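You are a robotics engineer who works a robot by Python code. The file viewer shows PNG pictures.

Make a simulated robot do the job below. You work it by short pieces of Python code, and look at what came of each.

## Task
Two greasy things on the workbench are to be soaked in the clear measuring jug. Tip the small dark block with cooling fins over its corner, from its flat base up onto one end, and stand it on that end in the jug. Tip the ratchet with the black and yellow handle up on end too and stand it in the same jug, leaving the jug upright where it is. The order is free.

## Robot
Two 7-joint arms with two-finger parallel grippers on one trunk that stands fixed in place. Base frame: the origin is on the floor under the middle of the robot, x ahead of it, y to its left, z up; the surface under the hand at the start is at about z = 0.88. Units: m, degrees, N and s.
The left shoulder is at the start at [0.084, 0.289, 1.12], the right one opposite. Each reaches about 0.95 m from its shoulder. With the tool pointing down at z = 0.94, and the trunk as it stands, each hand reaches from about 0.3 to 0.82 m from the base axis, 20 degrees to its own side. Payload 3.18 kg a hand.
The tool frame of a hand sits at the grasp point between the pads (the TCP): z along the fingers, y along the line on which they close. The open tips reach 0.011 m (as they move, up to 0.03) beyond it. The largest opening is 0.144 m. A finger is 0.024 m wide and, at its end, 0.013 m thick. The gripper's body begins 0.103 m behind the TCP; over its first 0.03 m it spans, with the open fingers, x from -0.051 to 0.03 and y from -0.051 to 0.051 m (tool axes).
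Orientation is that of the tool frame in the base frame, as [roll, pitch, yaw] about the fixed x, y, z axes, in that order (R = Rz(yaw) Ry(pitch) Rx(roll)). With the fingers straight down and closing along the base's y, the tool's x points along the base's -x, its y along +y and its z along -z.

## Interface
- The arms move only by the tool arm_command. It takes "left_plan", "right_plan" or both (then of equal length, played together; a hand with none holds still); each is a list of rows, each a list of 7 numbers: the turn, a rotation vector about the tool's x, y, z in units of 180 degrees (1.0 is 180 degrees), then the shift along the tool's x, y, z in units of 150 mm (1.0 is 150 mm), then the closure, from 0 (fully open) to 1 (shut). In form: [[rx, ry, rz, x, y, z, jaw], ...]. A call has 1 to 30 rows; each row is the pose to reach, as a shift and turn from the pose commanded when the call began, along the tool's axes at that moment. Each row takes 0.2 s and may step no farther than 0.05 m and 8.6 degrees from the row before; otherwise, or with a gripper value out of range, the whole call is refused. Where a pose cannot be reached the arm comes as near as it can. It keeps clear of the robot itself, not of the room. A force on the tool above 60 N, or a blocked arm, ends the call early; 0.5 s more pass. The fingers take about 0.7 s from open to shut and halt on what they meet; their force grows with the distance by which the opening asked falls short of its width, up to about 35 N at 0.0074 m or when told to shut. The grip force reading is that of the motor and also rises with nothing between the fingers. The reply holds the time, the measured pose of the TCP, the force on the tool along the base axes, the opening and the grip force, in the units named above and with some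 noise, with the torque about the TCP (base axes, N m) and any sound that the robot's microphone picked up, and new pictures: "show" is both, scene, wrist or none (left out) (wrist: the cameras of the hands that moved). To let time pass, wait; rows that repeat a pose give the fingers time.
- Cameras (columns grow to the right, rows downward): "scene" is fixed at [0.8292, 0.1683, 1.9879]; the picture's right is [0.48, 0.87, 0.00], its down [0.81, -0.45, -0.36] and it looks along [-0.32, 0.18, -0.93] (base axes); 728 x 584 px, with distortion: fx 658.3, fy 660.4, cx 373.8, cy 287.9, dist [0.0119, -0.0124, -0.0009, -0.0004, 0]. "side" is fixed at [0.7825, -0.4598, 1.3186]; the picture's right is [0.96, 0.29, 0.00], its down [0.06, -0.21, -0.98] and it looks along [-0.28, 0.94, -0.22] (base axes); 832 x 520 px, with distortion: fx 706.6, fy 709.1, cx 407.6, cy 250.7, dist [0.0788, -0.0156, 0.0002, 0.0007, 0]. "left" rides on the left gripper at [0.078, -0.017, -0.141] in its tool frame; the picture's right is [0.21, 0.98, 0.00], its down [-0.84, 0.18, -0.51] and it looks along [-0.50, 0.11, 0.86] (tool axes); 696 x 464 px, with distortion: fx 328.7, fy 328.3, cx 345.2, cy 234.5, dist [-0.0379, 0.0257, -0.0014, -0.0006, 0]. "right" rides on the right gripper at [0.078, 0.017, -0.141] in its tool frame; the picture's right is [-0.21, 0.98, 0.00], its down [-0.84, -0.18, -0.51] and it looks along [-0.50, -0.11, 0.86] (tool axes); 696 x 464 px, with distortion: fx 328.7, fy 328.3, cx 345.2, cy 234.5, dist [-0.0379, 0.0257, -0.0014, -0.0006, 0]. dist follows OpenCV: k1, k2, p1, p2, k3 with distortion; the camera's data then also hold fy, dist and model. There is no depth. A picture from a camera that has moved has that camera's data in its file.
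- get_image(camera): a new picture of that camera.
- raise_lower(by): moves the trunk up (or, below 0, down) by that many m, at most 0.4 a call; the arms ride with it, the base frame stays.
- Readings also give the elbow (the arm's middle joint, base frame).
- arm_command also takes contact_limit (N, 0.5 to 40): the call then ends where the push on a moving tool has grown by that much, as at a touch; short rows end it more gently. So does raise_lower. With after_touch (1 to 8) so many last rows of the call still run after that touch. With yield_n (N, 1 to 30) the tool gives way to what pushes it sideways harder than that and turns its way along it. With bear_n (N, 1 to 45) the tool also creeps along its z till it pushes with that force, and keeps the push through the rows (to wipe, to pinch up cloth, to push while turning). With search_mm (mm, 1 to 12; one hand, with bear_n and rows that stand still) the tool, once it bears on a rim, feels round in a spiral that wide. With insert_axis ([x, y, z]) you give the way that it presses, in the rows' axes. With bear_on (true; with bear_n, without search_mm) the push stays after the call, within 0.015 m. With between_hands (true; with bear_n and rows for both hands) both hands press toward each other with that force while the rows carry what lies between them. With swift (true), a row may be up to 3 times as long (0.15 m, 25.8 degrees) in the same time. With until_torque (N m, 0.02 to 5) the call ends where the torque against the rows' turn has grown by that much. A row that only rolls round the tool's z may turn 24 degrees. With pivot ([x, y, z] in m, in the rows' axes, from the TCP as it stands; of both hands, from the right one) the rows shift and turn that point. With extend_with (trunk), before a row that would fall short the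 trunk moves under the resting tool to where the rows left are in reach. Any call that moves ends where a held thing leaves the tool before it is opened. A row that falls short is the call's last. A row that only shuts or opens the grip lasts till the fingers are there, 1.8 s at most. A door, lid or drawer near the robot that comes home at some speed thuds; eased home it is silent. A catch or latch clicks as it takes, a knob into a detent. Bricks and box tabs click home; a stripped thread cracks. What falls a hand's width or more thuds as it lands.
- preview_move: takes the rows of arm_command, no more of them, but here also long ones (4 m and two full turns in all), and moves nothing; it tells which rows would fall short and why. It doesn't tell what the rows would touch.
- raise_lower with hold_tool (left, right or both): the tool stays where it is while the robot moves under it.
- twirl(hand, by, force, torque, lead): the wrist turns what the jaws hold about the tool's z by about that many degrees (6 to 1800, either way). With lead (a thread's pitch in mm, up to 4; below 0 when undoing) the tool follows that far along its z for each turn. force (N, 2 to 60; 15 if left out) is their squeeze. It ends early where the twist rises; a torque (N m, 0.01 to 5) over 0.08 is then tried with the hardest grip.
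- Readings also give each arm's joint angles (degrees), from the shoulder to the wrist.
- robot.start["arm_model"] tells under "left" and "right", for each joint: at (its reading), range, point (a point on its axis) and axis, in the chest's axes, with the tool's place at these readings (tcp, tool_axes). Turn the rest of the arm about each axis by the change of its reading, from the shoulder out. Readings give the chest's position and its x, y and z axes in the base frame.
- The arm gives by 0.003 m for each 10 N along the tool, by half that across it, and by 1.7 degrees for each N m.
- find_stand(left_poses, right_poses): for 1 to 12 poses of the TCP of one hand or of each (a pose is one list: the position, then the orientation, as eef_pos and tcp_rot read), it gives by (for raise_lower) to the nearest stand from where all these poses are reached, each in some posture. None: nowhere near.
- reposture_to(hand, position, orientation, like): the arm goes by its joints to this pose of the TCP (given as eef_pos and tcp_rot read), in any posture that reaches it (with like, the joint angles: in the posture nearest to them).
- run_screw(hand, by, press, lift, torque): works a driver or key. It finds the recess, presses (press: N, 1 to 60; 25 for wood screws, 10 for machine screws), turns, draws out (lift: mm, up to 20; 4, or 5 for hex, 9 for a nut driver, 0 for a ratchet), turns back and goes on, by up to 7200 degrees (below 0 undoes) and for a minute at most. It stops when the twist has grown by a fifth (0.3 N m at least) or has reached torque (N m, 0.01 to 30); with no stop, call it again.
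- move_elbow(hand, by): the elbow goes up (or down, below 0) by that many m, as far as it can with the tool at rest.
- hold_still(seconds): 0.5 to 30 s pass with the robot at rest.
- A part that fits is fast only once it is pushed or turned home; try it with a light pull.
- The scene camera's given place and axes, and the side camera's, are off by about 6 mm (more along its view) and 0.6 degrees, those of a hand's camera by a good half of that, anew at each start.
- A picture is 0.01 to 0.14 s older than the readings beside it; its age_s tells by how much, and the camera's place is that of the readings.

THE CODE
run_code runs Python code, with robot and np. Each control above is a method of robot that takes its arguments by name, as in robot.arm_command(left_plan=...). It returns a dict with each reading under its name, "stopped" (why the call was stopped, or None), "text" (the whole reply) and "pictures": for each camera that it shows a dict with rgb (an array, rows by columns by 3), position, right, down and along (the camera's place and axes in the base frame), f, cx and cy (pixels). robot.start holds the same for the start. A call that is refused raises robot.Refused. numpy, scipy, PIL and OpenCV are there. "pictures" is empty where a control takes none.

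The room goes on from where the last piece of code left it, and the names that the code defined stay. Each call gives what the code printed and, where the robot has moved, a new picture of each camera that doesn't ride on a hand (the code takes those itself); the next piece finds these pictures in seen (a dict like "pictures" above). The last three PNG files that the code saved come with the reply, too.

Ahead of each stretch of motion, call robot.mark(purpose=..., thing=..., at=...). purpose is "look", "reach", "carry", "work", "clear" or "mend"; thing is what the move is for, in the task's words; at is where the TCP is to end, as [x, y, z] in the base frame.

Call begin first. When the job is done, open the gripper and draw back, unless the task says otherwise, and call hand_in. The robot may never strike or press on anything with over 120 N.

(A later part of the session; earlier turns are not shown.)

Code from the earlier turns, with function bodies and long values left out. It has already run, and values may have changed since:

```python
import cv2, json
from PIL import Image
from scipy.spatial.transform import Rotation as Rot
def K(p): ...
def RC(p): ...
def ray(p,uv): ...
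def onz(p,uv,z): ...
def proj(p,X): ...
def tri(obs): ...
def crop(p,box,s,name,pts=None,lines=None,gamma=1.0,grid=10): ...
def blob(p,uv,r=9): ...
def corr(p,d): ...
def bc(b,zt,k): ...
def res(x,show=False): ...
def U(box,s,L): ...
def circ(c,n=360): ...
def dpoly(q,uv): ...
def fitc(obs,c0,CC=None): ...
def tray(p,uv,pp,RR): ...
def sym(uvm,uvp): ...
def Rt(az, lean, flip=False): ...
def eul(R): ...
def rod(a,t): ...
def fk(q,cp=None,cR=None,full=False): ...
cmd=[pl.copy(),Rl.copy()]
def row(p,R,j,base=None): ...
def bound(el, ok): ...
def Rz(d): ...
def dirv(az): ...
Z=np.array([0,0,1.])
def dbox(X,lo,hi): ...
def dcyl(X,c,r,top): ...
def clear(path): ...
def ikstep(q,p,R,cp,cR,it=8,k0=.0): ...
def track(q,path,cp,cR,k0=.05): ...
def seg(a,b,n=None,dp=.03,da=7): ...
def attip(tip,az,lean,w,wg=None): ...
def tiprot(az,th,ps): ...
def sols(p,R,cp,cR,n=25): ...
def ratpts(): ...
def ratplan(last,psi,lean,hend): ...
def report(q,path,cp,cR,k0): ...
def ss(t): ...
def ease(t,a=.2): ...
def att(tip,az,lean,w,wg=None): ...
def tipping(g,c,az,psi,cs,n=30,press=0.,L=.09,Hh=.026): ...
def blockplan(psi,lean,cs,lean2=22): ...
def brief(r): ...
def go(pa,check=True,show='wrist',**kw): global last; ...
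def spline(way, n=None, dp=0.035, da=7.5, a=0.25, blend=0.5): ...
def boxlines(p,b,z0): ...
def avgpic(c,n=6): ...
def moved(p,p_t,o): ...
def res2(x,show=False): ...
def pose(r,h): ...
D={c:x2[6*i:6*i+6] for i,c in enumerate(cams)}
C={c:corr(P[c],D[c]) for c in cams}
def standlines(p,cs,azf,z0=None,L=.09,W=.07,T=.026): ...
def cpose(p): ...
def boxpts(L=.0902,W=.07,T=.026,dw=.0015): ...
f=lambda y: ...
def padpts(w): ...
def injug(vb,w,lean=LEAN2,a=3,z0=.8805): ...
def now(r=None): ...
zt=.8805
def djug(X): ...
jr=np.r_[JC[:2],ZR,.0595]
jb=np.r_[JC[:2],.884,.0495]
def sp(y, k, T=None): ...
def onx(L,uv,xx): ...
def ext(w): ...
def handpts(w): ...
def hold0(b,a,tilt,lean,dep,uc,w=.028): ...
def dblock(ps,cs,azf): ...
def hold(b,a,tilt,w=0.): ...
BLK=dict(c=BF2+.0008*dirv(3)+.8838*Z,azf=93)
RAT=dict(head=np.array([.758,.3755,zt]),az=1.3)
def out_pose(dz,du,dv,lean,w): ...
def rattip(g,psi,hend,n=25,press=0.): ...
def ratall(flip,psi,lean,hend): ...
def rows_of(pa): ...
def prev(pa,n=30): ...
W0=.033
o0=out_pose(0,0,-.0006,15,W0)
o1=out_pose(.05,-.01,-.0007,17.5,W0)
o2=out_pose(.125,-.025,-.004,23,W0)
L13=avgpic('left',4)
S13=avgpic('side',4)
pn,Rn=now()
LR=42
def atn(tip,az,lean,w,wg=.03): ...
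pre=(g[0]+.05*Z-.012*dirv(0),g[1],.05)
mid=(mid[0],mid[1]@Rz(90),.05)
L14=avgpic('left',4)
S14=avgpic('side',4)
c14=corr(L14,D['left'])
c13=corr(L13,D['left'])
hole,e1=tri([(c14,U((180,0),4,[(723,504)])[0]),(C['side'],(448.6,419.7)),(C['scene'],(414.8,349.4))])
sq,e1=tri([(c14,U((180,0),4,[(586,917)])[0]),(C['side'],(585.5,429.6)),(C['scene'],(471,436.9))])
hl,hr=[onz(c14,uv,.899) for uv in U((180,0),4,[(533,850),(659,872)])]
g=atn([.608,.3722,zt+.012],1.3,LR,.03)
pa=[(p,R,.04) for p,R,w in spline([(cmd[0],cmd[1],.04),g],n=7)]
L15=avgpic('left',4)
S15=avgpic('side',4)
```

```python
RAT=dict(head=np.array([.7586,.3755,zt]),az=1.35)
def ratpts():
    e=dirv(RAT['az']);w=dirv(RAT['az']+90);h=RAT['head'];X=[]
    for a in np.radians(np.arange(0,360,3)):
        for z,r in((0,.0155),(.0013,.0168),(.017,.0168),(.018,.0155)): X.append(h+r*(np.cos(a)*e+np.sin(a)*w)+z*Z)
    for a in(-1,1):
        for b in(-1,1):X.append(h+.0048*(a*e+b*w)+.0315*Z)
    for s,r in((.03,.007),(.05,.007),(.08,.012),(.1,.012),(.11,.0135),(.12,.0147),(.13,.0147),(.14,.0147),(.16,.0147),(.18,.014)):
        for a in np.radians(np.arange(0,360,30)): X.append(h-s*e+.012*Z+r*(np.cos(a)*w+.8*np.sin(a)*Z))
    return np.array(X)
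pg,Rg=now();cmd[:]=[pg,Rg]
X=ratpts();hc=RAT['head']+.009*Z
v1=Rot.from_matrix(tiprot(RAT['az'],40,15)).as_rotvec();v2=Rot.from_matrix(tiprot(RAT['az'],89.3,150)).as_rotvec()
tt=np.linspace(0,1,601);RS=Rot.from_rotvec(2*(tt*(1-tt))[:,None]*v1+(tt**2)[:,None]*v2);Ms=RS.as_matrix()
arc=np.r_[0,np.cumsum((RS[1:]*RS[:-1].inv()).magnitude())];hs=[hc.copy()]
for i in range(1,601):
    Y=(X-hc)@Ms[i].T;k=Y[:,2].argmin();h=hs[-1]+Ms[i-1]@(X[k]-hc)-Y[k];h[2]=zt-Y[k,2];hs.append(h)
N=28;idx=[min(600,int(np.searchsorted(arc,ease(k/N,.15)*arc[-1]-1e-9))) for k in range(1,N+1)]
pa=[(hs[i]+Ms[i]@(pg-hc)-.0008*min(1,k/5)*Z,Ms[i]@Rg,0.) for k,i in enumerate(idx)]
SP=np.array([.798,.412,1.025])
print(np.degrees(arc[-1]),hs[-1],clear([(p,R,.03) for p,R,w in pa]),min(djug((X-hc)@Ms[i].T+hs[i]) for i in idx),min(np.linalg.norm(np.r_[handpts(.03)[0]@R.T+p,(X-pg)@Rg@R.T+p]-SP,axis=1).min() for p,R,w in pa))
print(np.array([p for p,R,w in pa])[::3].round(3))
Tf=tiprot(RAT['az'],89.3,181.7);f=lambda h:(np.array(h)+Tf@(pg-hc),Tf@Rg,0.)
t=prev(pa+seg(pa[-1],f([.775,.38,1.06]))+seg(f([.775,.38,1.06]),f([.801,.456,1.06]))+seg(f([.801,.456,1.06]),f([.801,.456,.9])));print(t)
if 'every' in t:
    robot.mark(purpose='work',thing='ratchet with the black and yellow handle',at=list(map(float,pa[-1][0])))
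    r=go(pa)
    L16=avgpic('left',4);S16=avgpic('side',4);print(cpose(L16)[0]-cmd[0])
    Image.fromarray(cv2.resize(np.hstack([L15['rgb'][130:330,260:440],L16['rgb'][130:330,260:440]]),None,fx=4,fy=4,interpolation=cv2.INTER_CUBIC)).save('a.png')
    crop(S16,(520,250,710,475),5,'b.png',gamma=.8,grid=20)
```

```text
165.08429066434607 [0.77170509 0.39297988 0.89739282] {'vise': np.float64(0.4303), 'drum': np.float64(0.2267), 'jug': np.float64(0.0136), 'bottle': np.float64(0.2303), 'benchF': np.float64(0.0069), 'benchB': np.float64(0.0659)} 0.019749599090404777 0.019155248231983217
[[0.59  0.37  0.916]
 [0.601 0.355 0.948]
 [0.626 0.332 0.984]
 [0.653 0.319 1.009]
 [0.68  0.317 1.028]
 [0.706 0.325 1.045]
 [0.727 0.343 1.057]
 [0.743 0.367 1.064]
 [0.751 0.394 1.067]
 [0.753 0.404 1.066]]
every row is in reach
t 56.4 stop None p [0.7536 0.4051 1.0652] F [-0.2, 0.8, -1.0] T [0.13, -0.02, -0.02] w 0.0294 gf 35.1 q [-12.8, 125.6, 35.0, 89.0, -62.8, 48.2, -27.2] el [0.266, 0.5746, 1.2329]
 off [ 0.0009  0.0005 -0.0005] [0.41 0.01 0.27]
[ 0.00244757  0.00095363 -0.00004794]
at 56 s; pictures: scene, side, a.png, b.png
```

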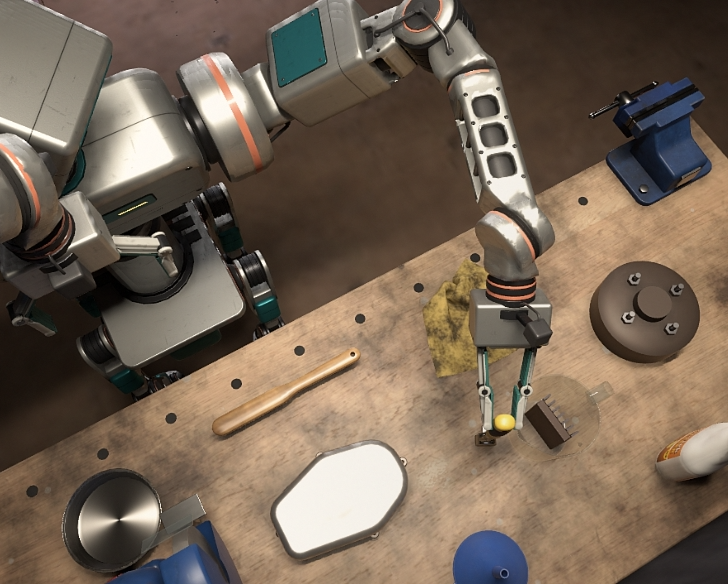

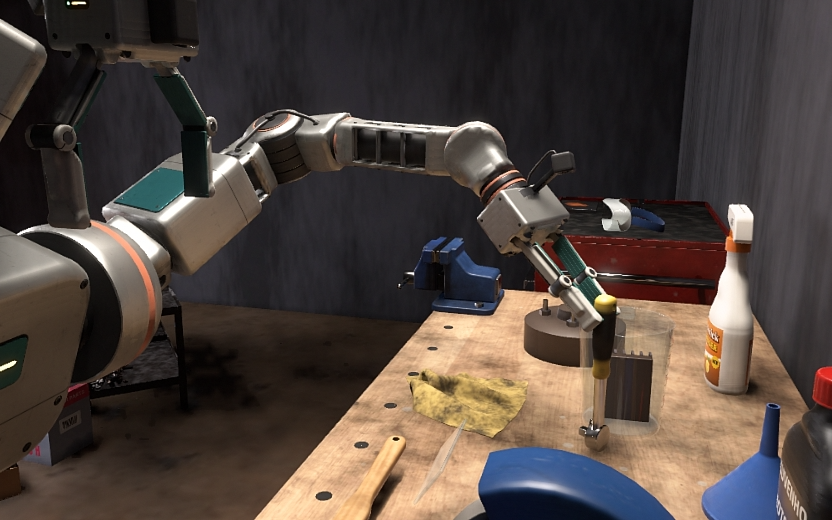

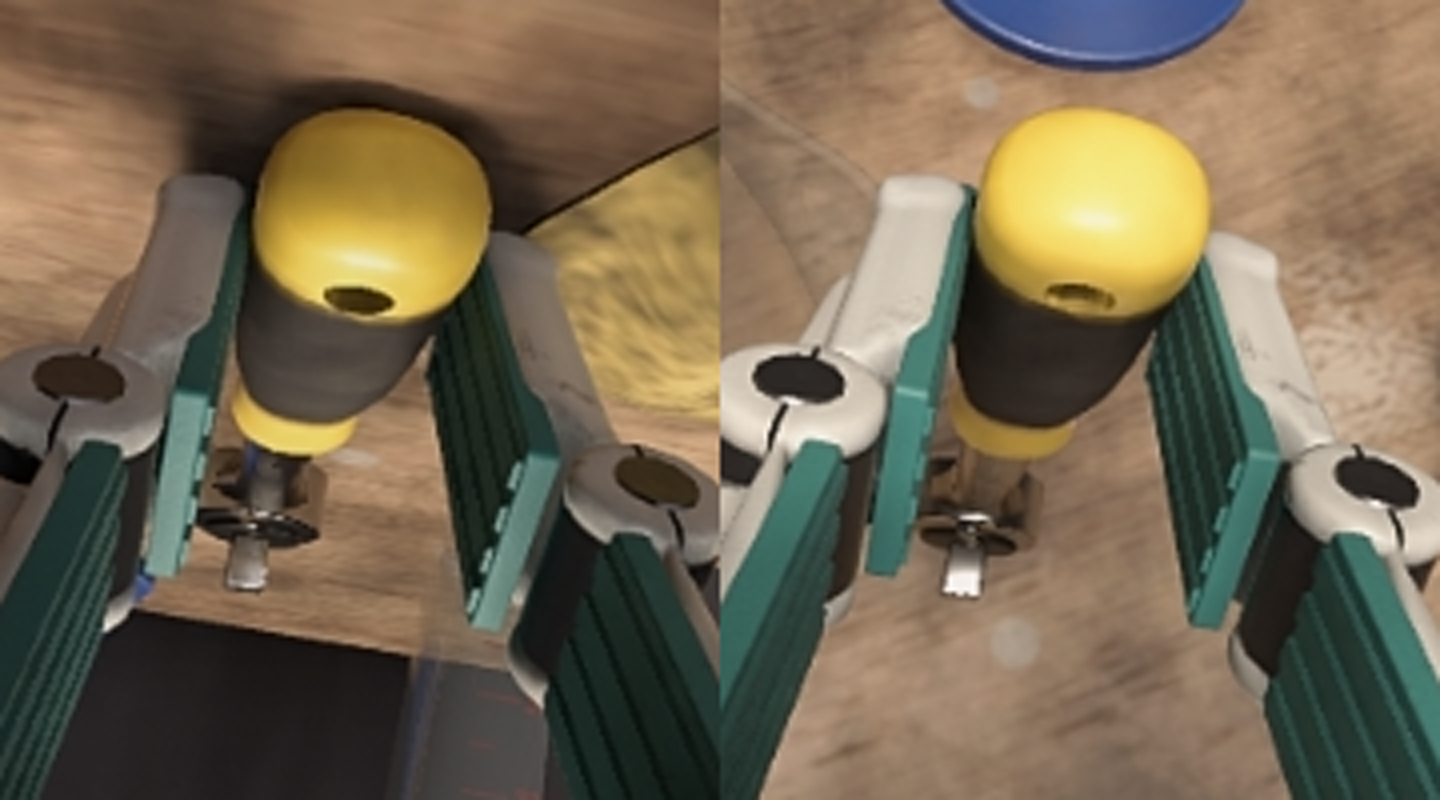

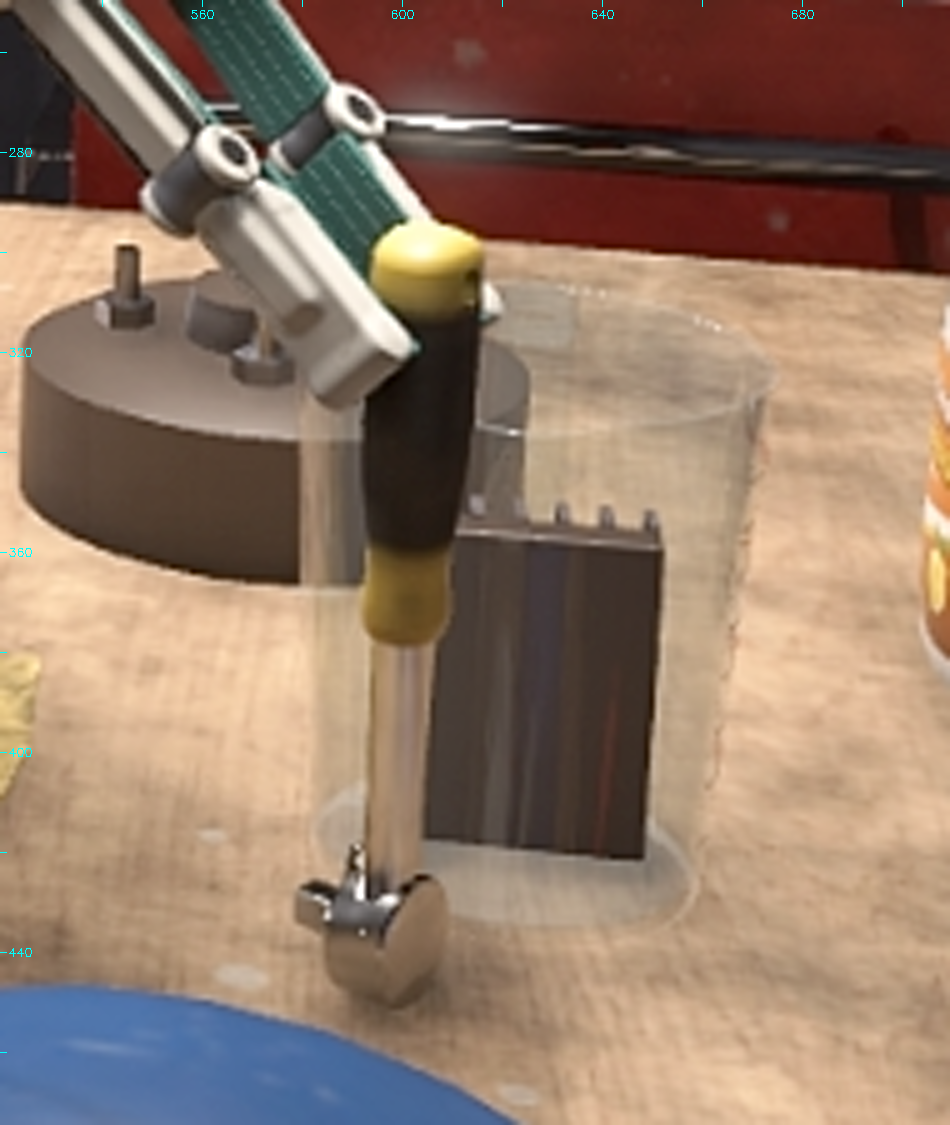

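```python
pn,Rn=now();cmd[:]=[pn,Rn]
hct=Rg.T@(hc+.002*Z-pg)   # head middle in the tool frame, with the small turn in the grip
Tf=tiprot(RAT['az'],89.8,181.7);Rf=Tf@Rg
def hd(h,R=None): 
    R=Rf if R is None else R
    return (np.array(h,float)-R@hct,R,0.)
h0=pn+Rn@hct;print(h0)
r=go([hd(h0+d*np.array([-.1,-.1,1]),Rn) for d in(.003,.008,.012)])
L17=r['pictures']['left']
def yel(L):
    im=L['rgb'][140:215,300:400].astype(int);m=(im[...,0]-im[...,2]>100)&(im[...,1]-im[...,2]>80);yy,xx=np.nonzero(m);return np.array([xx.mean(),yy.mean(),m.sum()])
print(yel(L16),yel(L17))
if np.abs(yel(L16)-yel(L17))[:2].max()<1.2 and abs(yel(L17)[2]/yel(L16)[2]-1)<.06:
    way=[(cmd[0],cmd[1],0.),hd([.755,.378,1.0],Rz(-12)@Rf),hd([.76,.392,1.075],Rz(-5)@Rf),hd([.802,.4565,1.066])]
    pa=spline(way,n=20,dp=.02,blend=1.5)
    Xt=(X-pg)@Rg
    print(np.round([min(djug(Xt@R.T+p),np.linalg.norm(Xt@R.T+p-SP,axis=1).min()) for p,R,w in pa],3))
    robot.mark(purpose='carry',thing='ratchet with the black and yellow handle',at=list(map(float,hd([.802,.4565,.9])[0])))
    r=go(pa)
L18=avgpic('left',4);S18=avgpic('side',4);print(cpose(L18)[0]-cmd[0])
c18=corr(L18,D['left'])
crop(L18,(220,130,440,350),5,'a.png',grid=10,lines=[proj(c18,circ(c,60))[i:i+2] for c in(jr,jb) for i in range(0,58,3)]+standlines(c18,BLK['c'],93,T=.028)[1:2],gamma=.8,pts=proj(c18,cpose(L18)[0]+cpose(L18)[1]@hct))
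crop(S18,(520,130,710,450),3,'b.png',gamma=.8,grid=20)
```

```text
[0.7716595  0.39596709 0.89626991]
t 57.6 stop None p [0.7519 0.404  1.0773] F [0.2, 1.3, -3.0] T [0.03, 0.06, 0.04] w 0.0294 gf 34.5 q [-12.0, 126.2, 35.3, 88.1, -62.2, 49.9, -27.8] el [0.2605, 0.5709, 1.2405]
 off [-0.0013 -0.0001 -0.0001] [-0.25  0.25 -0.17]
[  53.5338726    39.90596562 1978.        ] [  53.5117324    39.95756365 2003.        ]
[0.02  0.021 0.025 0.028 0.031 0.032 0.032 0.032 0.03  0.028 0.026 0.025 0.024 0.025 0.028 0.027 0.028 0.031 0.033 0.033]
t 62.2 stop None p [0.7788 0.4579 1.2339] F [-0.2, -0.4, -1.3] T [-0.02, 0.06, -0.03] w 0.0294 gf 35.1 q [-7.8, 140.1, 39.3, 70.6, -82.6, 67.7, 1.9] el [0.2764, 0.5081, 1.3057]
 off [-0.0015  0.0015 -0.001 ] [-0.25 -0.11 -0.2 ]
[ 0.0007271   0.00167553 -0.00030526]
at 62 s; pictures: scene, side, a.png, b.png
```

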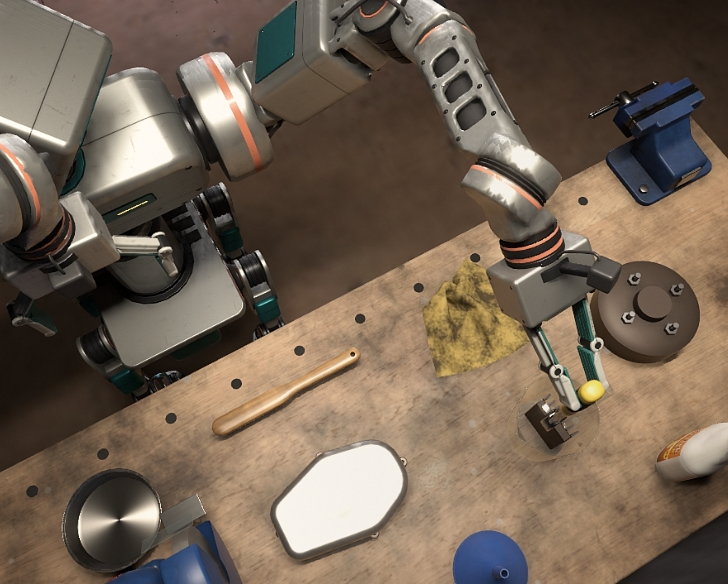

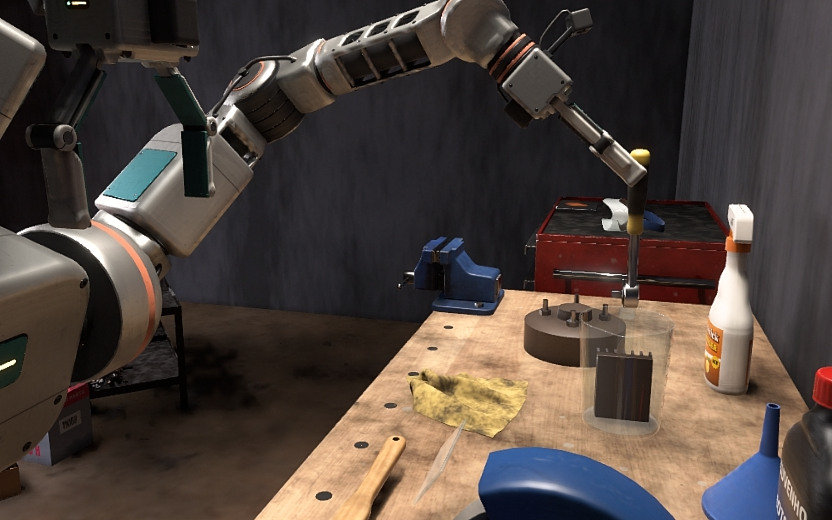

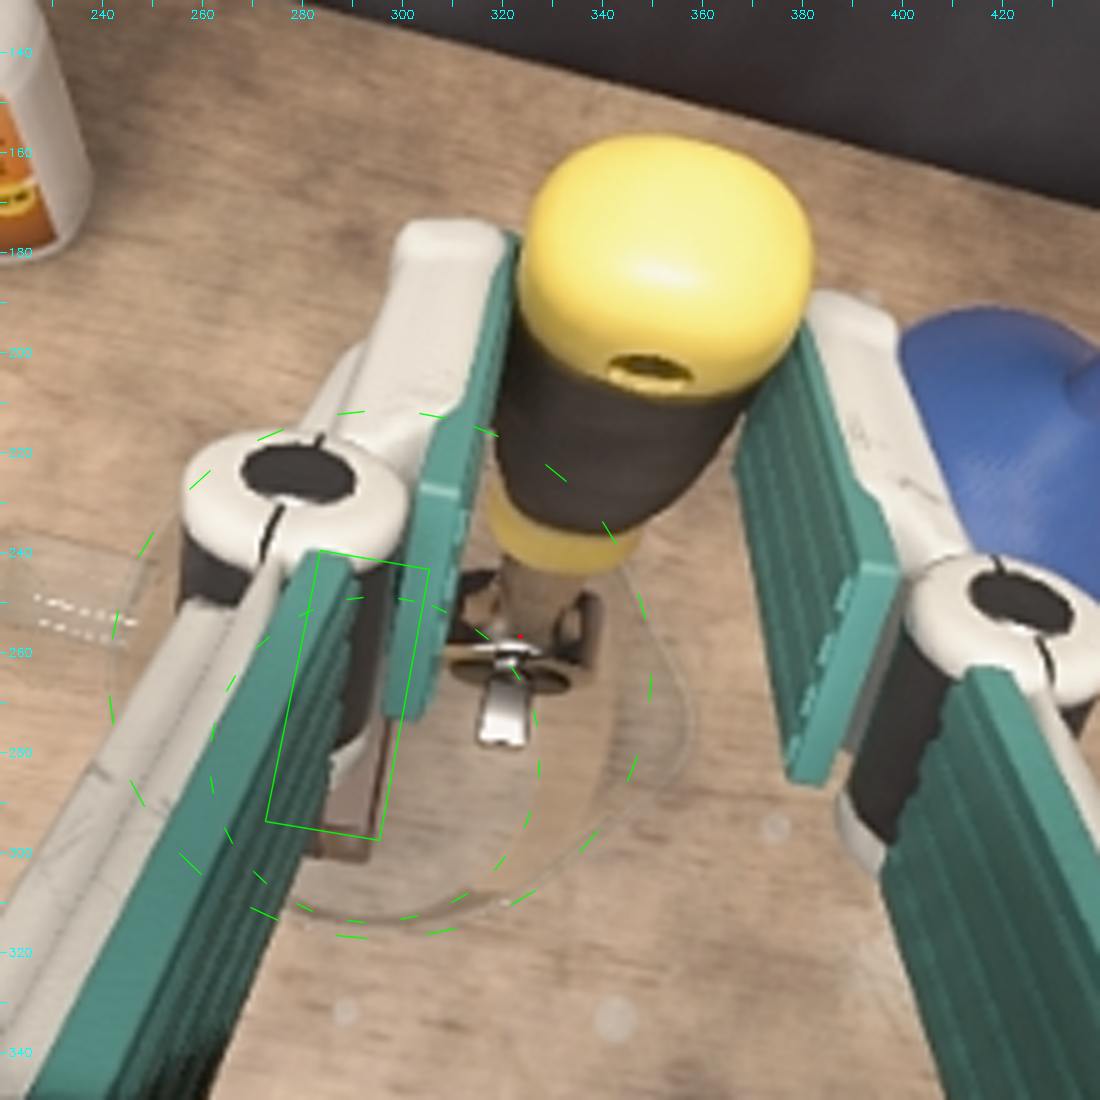

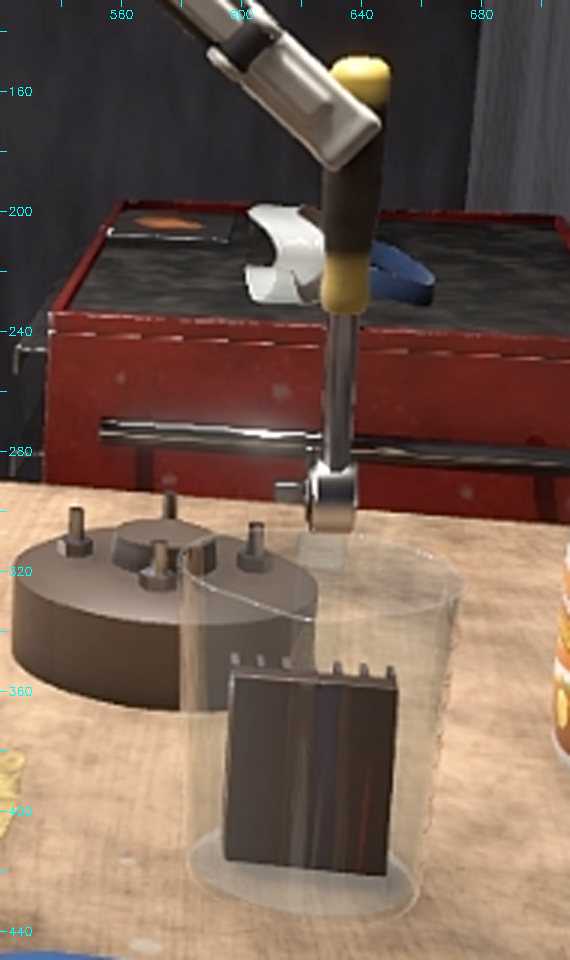

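```python
pc,Rc=cpose(L18);hcam=pc+Rc@hct
print('head',hcam,'spout',onz(c18,U((220,130),5,[(695,735)])[0],1.025))
o,d=ray(C['side'],U((520,130),3,[(333,497)])[0]);print('side head',o+d*(hcam[1]-o[1])/d[1])
o,d=ray(C['side'],U((520,130),3,[(360,75)])[0]);print('side butt',o+d*(hcam[1]-o[1])/d[1])
o,d=ray(C['side'],(623,336));print('side spout',o+d*(.4125-o[1])/d[1])
print('spout13',onz(c13,U((200,60),4,[(1021,550)])[0],1.025))
pn,Rn=now();cmd[:]=[pn,Rn]
def lean(a): return Rot.from_rotvec(np.radians(a)*dirv(0)).as_matrix()@Rf
way=[(pn,Rn,0.),hd([.8005,.4565,.98],lean(3)),hd([.8003,.4575,.911],lean(6))]
pa=spline(way,n=13,dp=.02,blend=2)
Mb=np.array([dirv(93),dirv(3),Z])
print(np.round([djug(Xt@R.T+p) for p,R,w in pa],4),np.round([dbox((Xt@R.T+p-BLK['c'])@Mb.T,[-.014,-.035,0],[.014,.035,.09]) for p,R,w in pa],4))
r=go(pa)
L19=avgpic('left',4);S19=avgpic('side',4);SC19=avgpic('scene',4);print(cpose(L19)[0]-cmd[0])
c19=corr(L19,D['left'])
crop(L19,(180,100,460,380),4,'a.png',grid=10,lines=[proj(c19,circ(c,60))[i:i+2] for c in(jr,jb) for i in range(0,58,3)],gamma=.8)
crop(S19,(550,260,710,450),5,'b.png',gamma=.8,grid=20)
crop(SC19,(480,350,620,475),7,'c.png',gamma=.8,grid=20)
```

```text
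head [0.80293829 0.45719041 1.06572308] spout [0.79913578 0.41172255 1.025     ]
side head [0.803695   0.45719041 1.0655345 ]
side butt [0.80244896 0.45719041 1.24290882]
side spout [0.79684177 0.4125     1.02574846]
spout13 [0.80160605 0.41149268 1.025     ]
[0.0313 0.0259 0.0184 0.0136 0.0126 0.0116 0.0105 0.0095 0.0085 0.0076 0.007  0.0066 0.006 ] [0.0746 0.0674 0.0556 0.0407 0.0262 0.0133 0.0046 0.0037 0.0036 0.0034 0.0032 0.0031 0.0031]
t 65.3 stop None p [0.7784 0.4396 1.0779] F [0.5, -0.6, -3.3] T [-0.04, 0.01, -0.03] w 0.0294 gf 34.6 q [-9.7, 136.4, 30.3, 93.8, -100.4, 50.5, 30.1] el [0.2768, 0.5258, 1.2792]
 off [-0.0002 -0.0001 -0.001 ] [-0.13  0.2  -0.15]
[ 0.00083796 -0.00071456 -0.00004145]
at 65 s; pictures: scene, side, a.png, b.png, c.png
```

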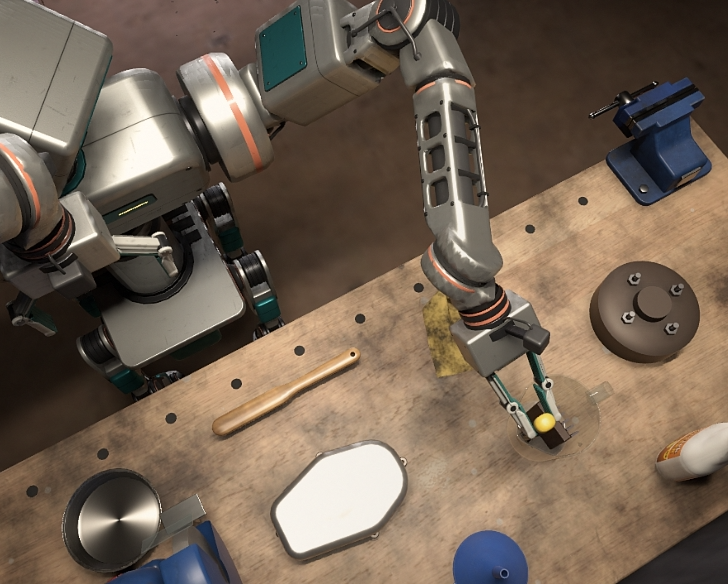

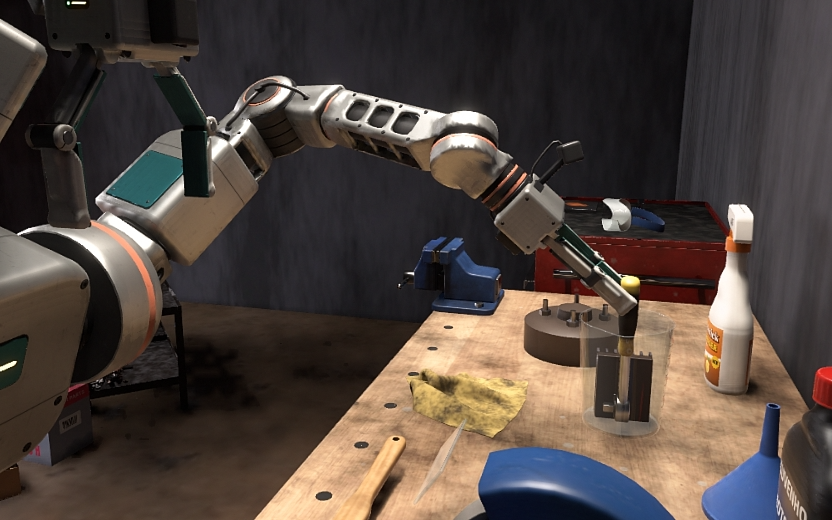

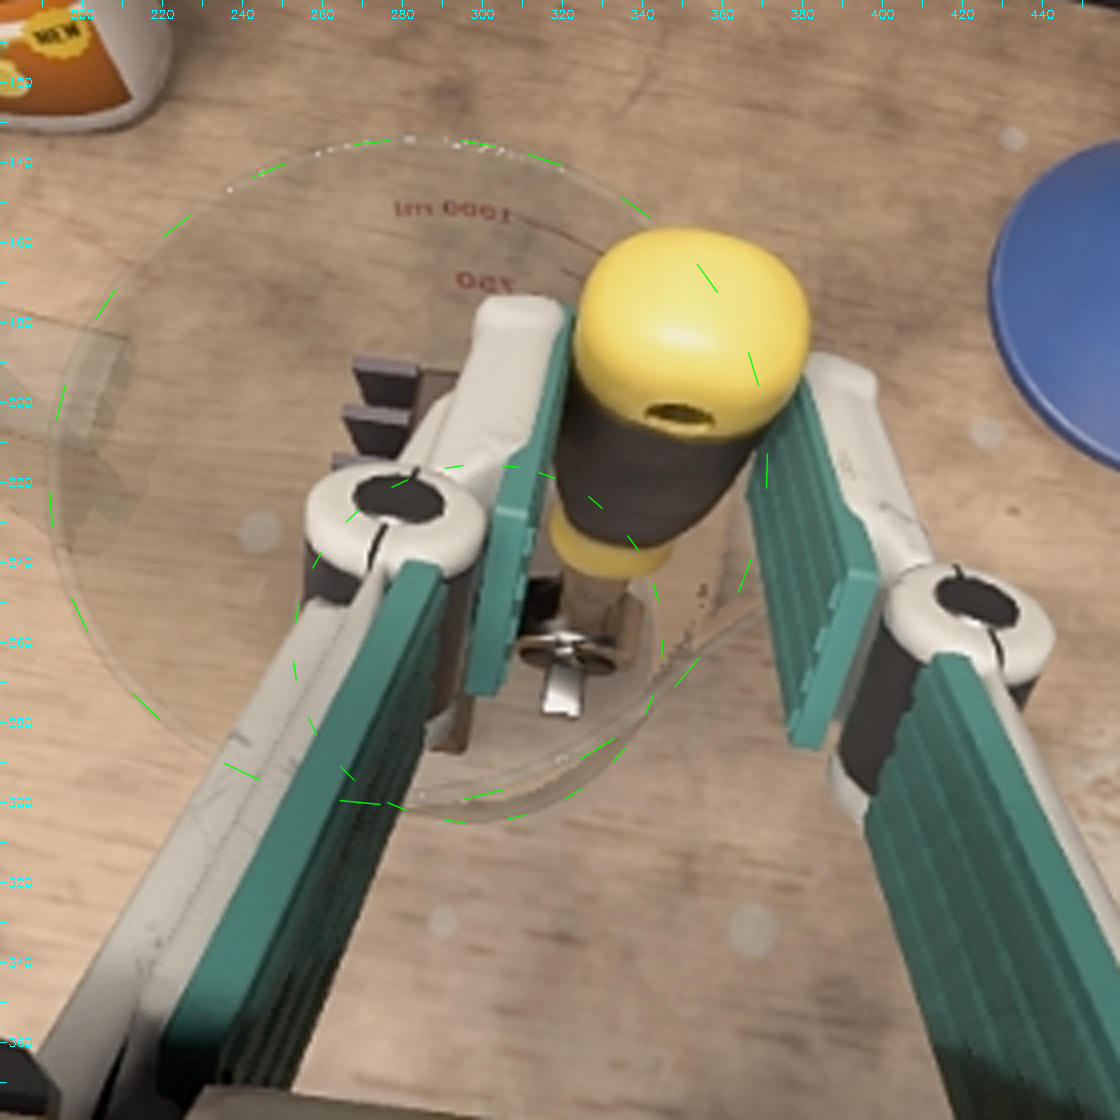

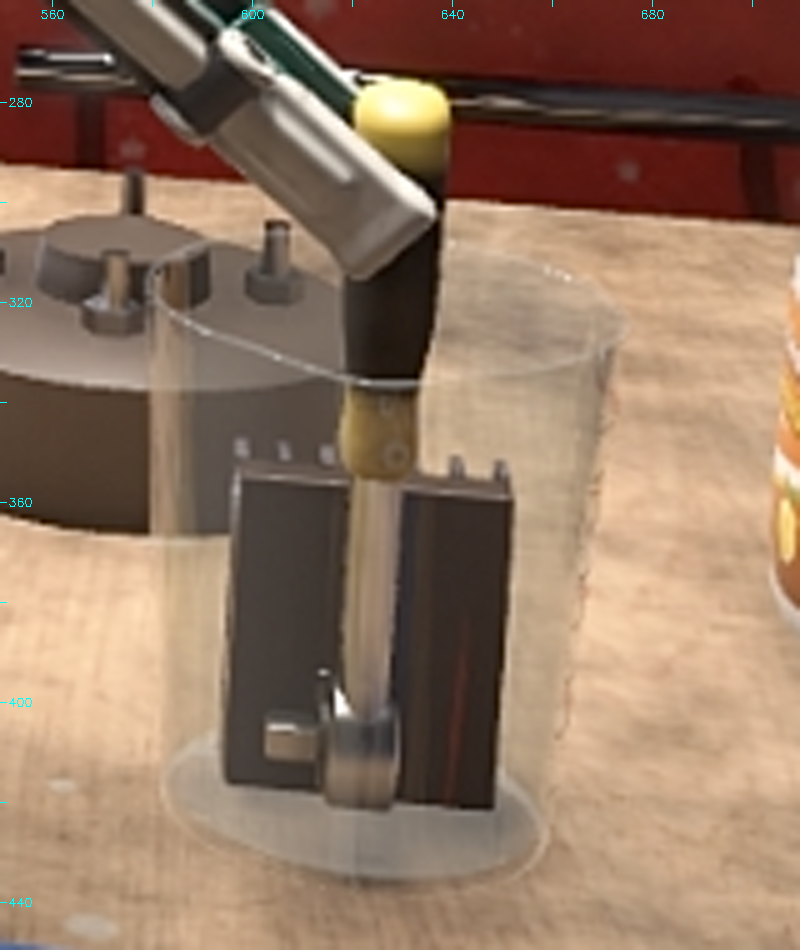

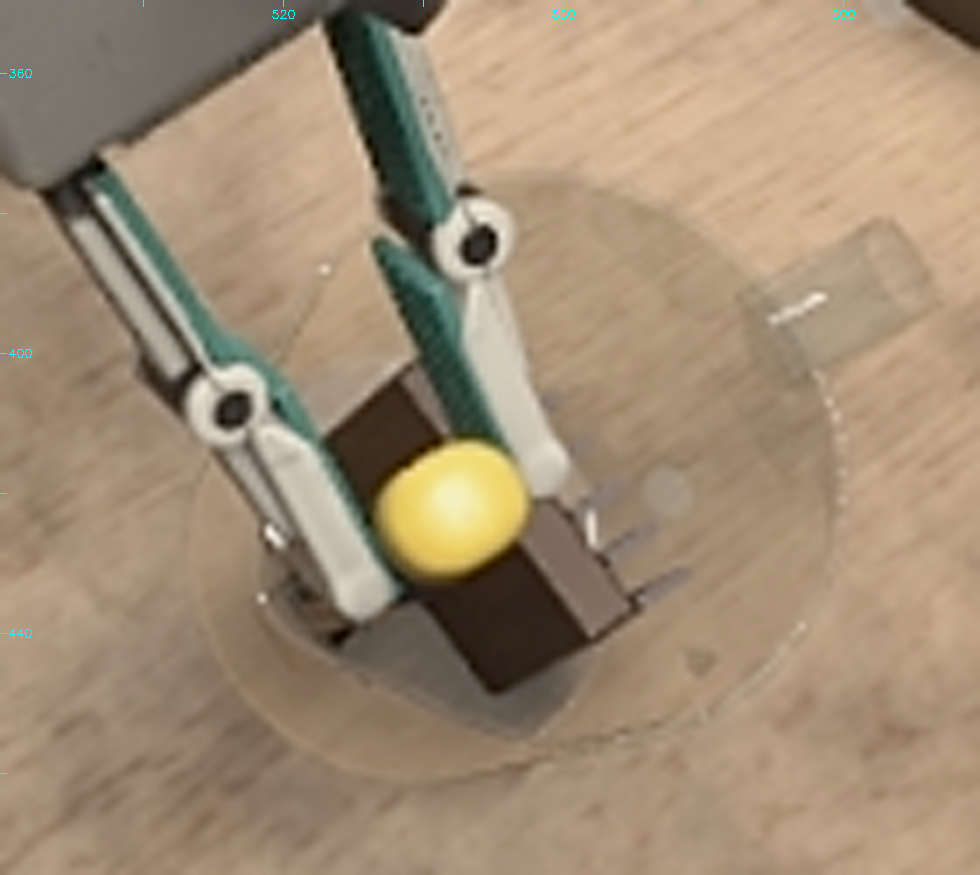

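```python
ds=[3,5.5,7.5,8.8,10,11,12,13,14,15]
pa=[hd([.8003-.0008*min(1,d/7.5),.4575+.002*min(1,d/7.5),.911-d/1e3],lean(6+1.7*min(1,d/7.5))) for d in ds]
r=go(pa,contact_limit=3.)
pn,Rn=now();print(pn+Rn@hct,clear([(pn,Rn,.03),(pn,Rn,.065)]))
L20=avgpic('left',4);S20=avgpic('side',4)
c20=corr(L20,D['left'])
crop(L20,(180,100,460,380),4,'a.png',grid=10,lines=[proj(c20,circ(c,60))[i:i+2] for c in(jr,jb) for i in range(0,58,3)],gamma=.8)
crop(S20,(550,260,710,450),5,'b.png',gamma=.8,grid=20)
```

```text
t 67.8 stop stopped in row 10 (left hand): the force on the tool changed by as much as was asked; the commanded pose now lies on the row's line, as far along as the tool got p [0.7777 0.436  1.0675] F [0.7, -0.4, 1.4] T [0.0, -0.05, -0.03] w 0.0294 gf 34.5 q [-9.8, 137.0, 29.1, 95.7, -103.5, 49.6, 33.6] el [0.2793, 0.5282, 1.2859]
 off [-0.0001 -0.0007  0.0042] [-0.35  0.09 -0.22]
[0.80017603 0.45682173 0.90016387] {'vise': np.float64(0.4636), 'drum': np.float64(0.2139), 'jug': np.float64(0.013), 'bottle': np.float64(0.1719), 'benchF': np.float64(0.1555), 'benchB': np.float64(0.2117)}
at 68 s; pictures: scene, side, a.png, b.png
```

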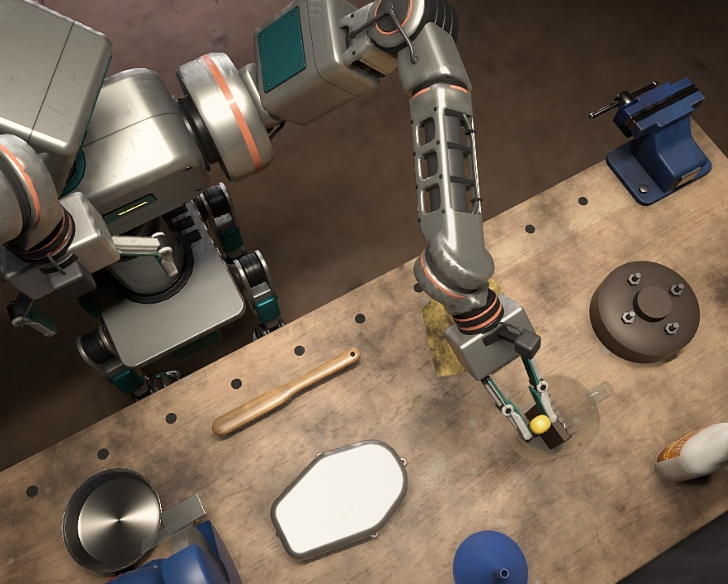

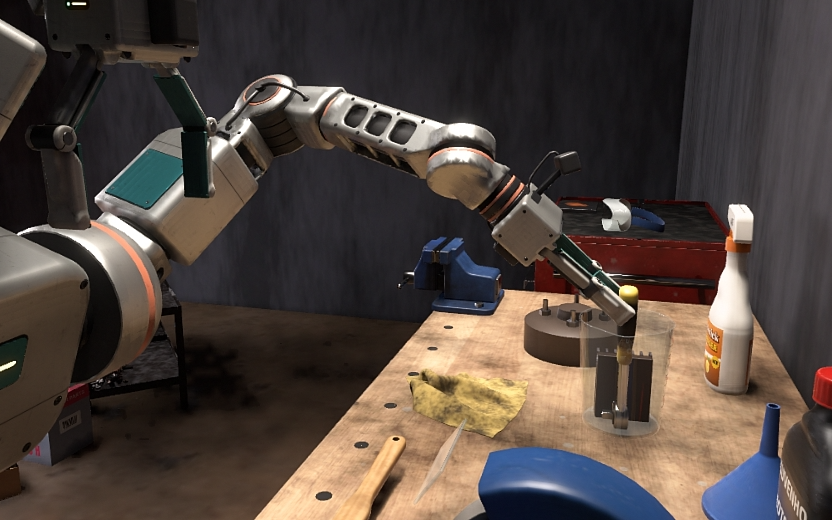

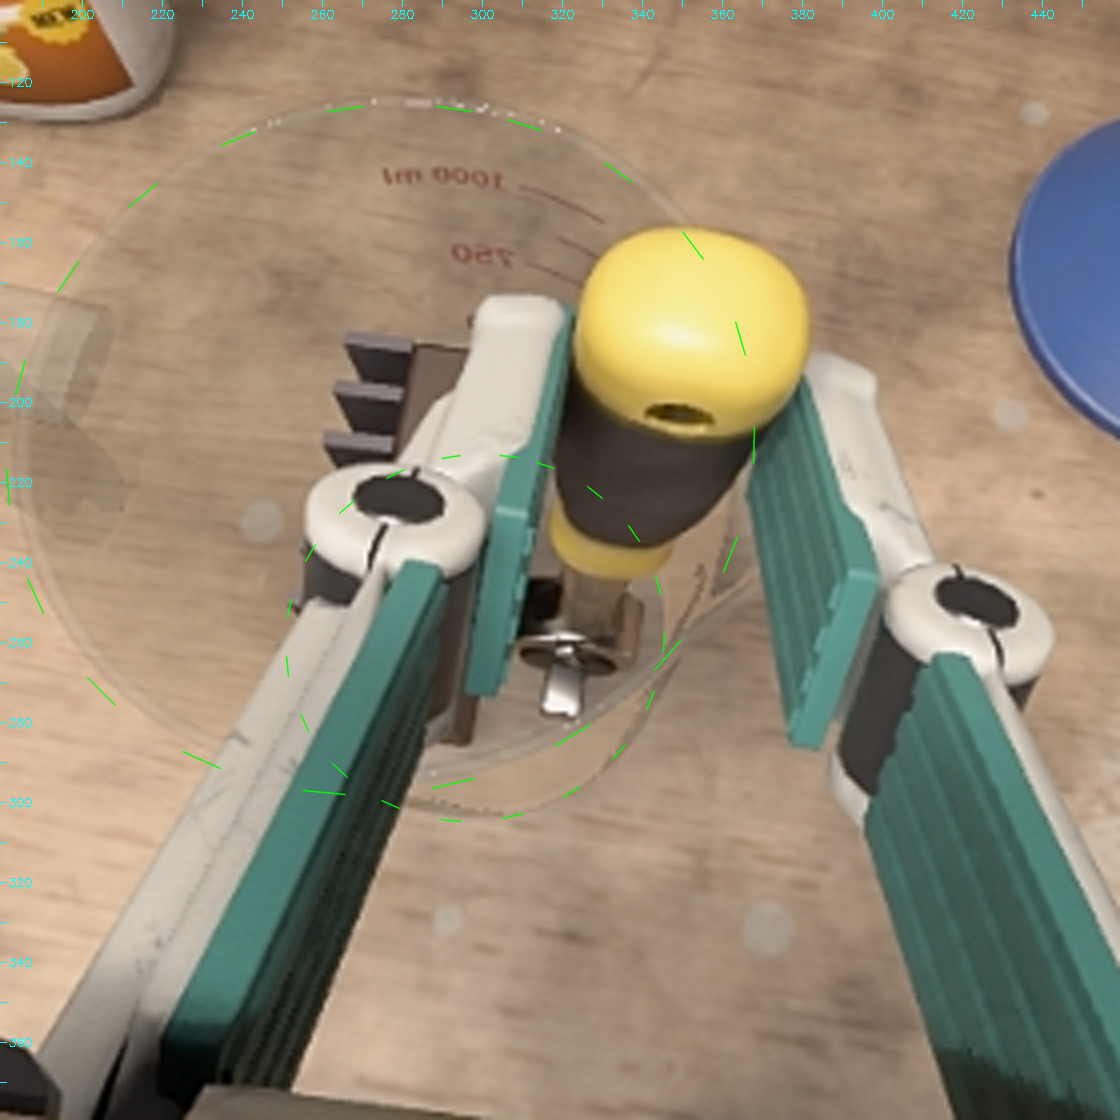

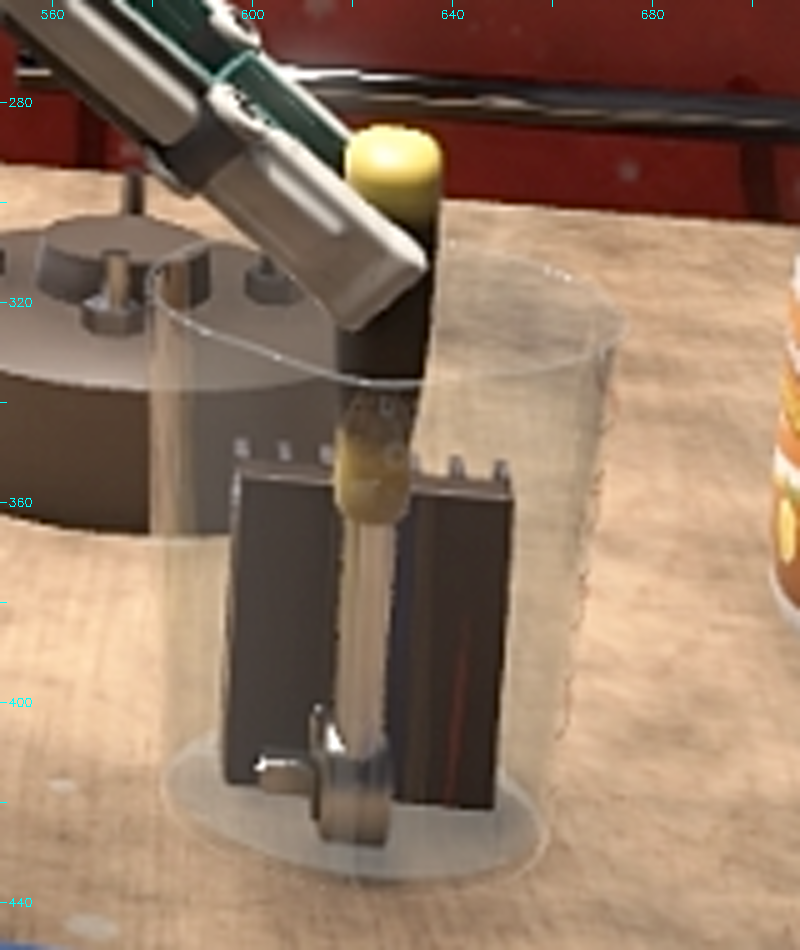

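```python
cmd[:]=[pn,Rn]
END=(pn-.15*Rn[:,2]+.03*Z,Rf,.07)
robot.mark(purpose='clear',thing='ratchet with the black and yellow handle',at=list(map(float,END[0])))
r=go([(pn,Rn,w) for w in(.036,.046,.058,.07)])
L21=avgpic('left',4);S21=avgpic('side',4)
c21=corr(L21,D['left'])
crop(L21,(180,100,480,380),4,'a.png',grid=10,lines=[proj(c21,circ(c,60))[i:i+2] for c in(jr,jb) for i in range(0,58,3)],gamma=.8)
crop(S21,(550,260,710,450),5,'b.png',gamma=.8,grid=20)
```

```text
t 69.7 stop None p [0.7776 0.436  1.067 ] F [-0.4, 0.0, -0.4] T [0.03, 0.0, -0.04] w 0.0697 gf 0.0 q [-9.8, 137.0, 29.1, 95.7, -103.5, 49.6, 33.6] el [0.2793, 0.5282, 1.2859]
 off [-0.0011  0.0009 -0.0007] [0. 0. 0.]
at 70 s; pictures: scene, side, a.png, b.png
```

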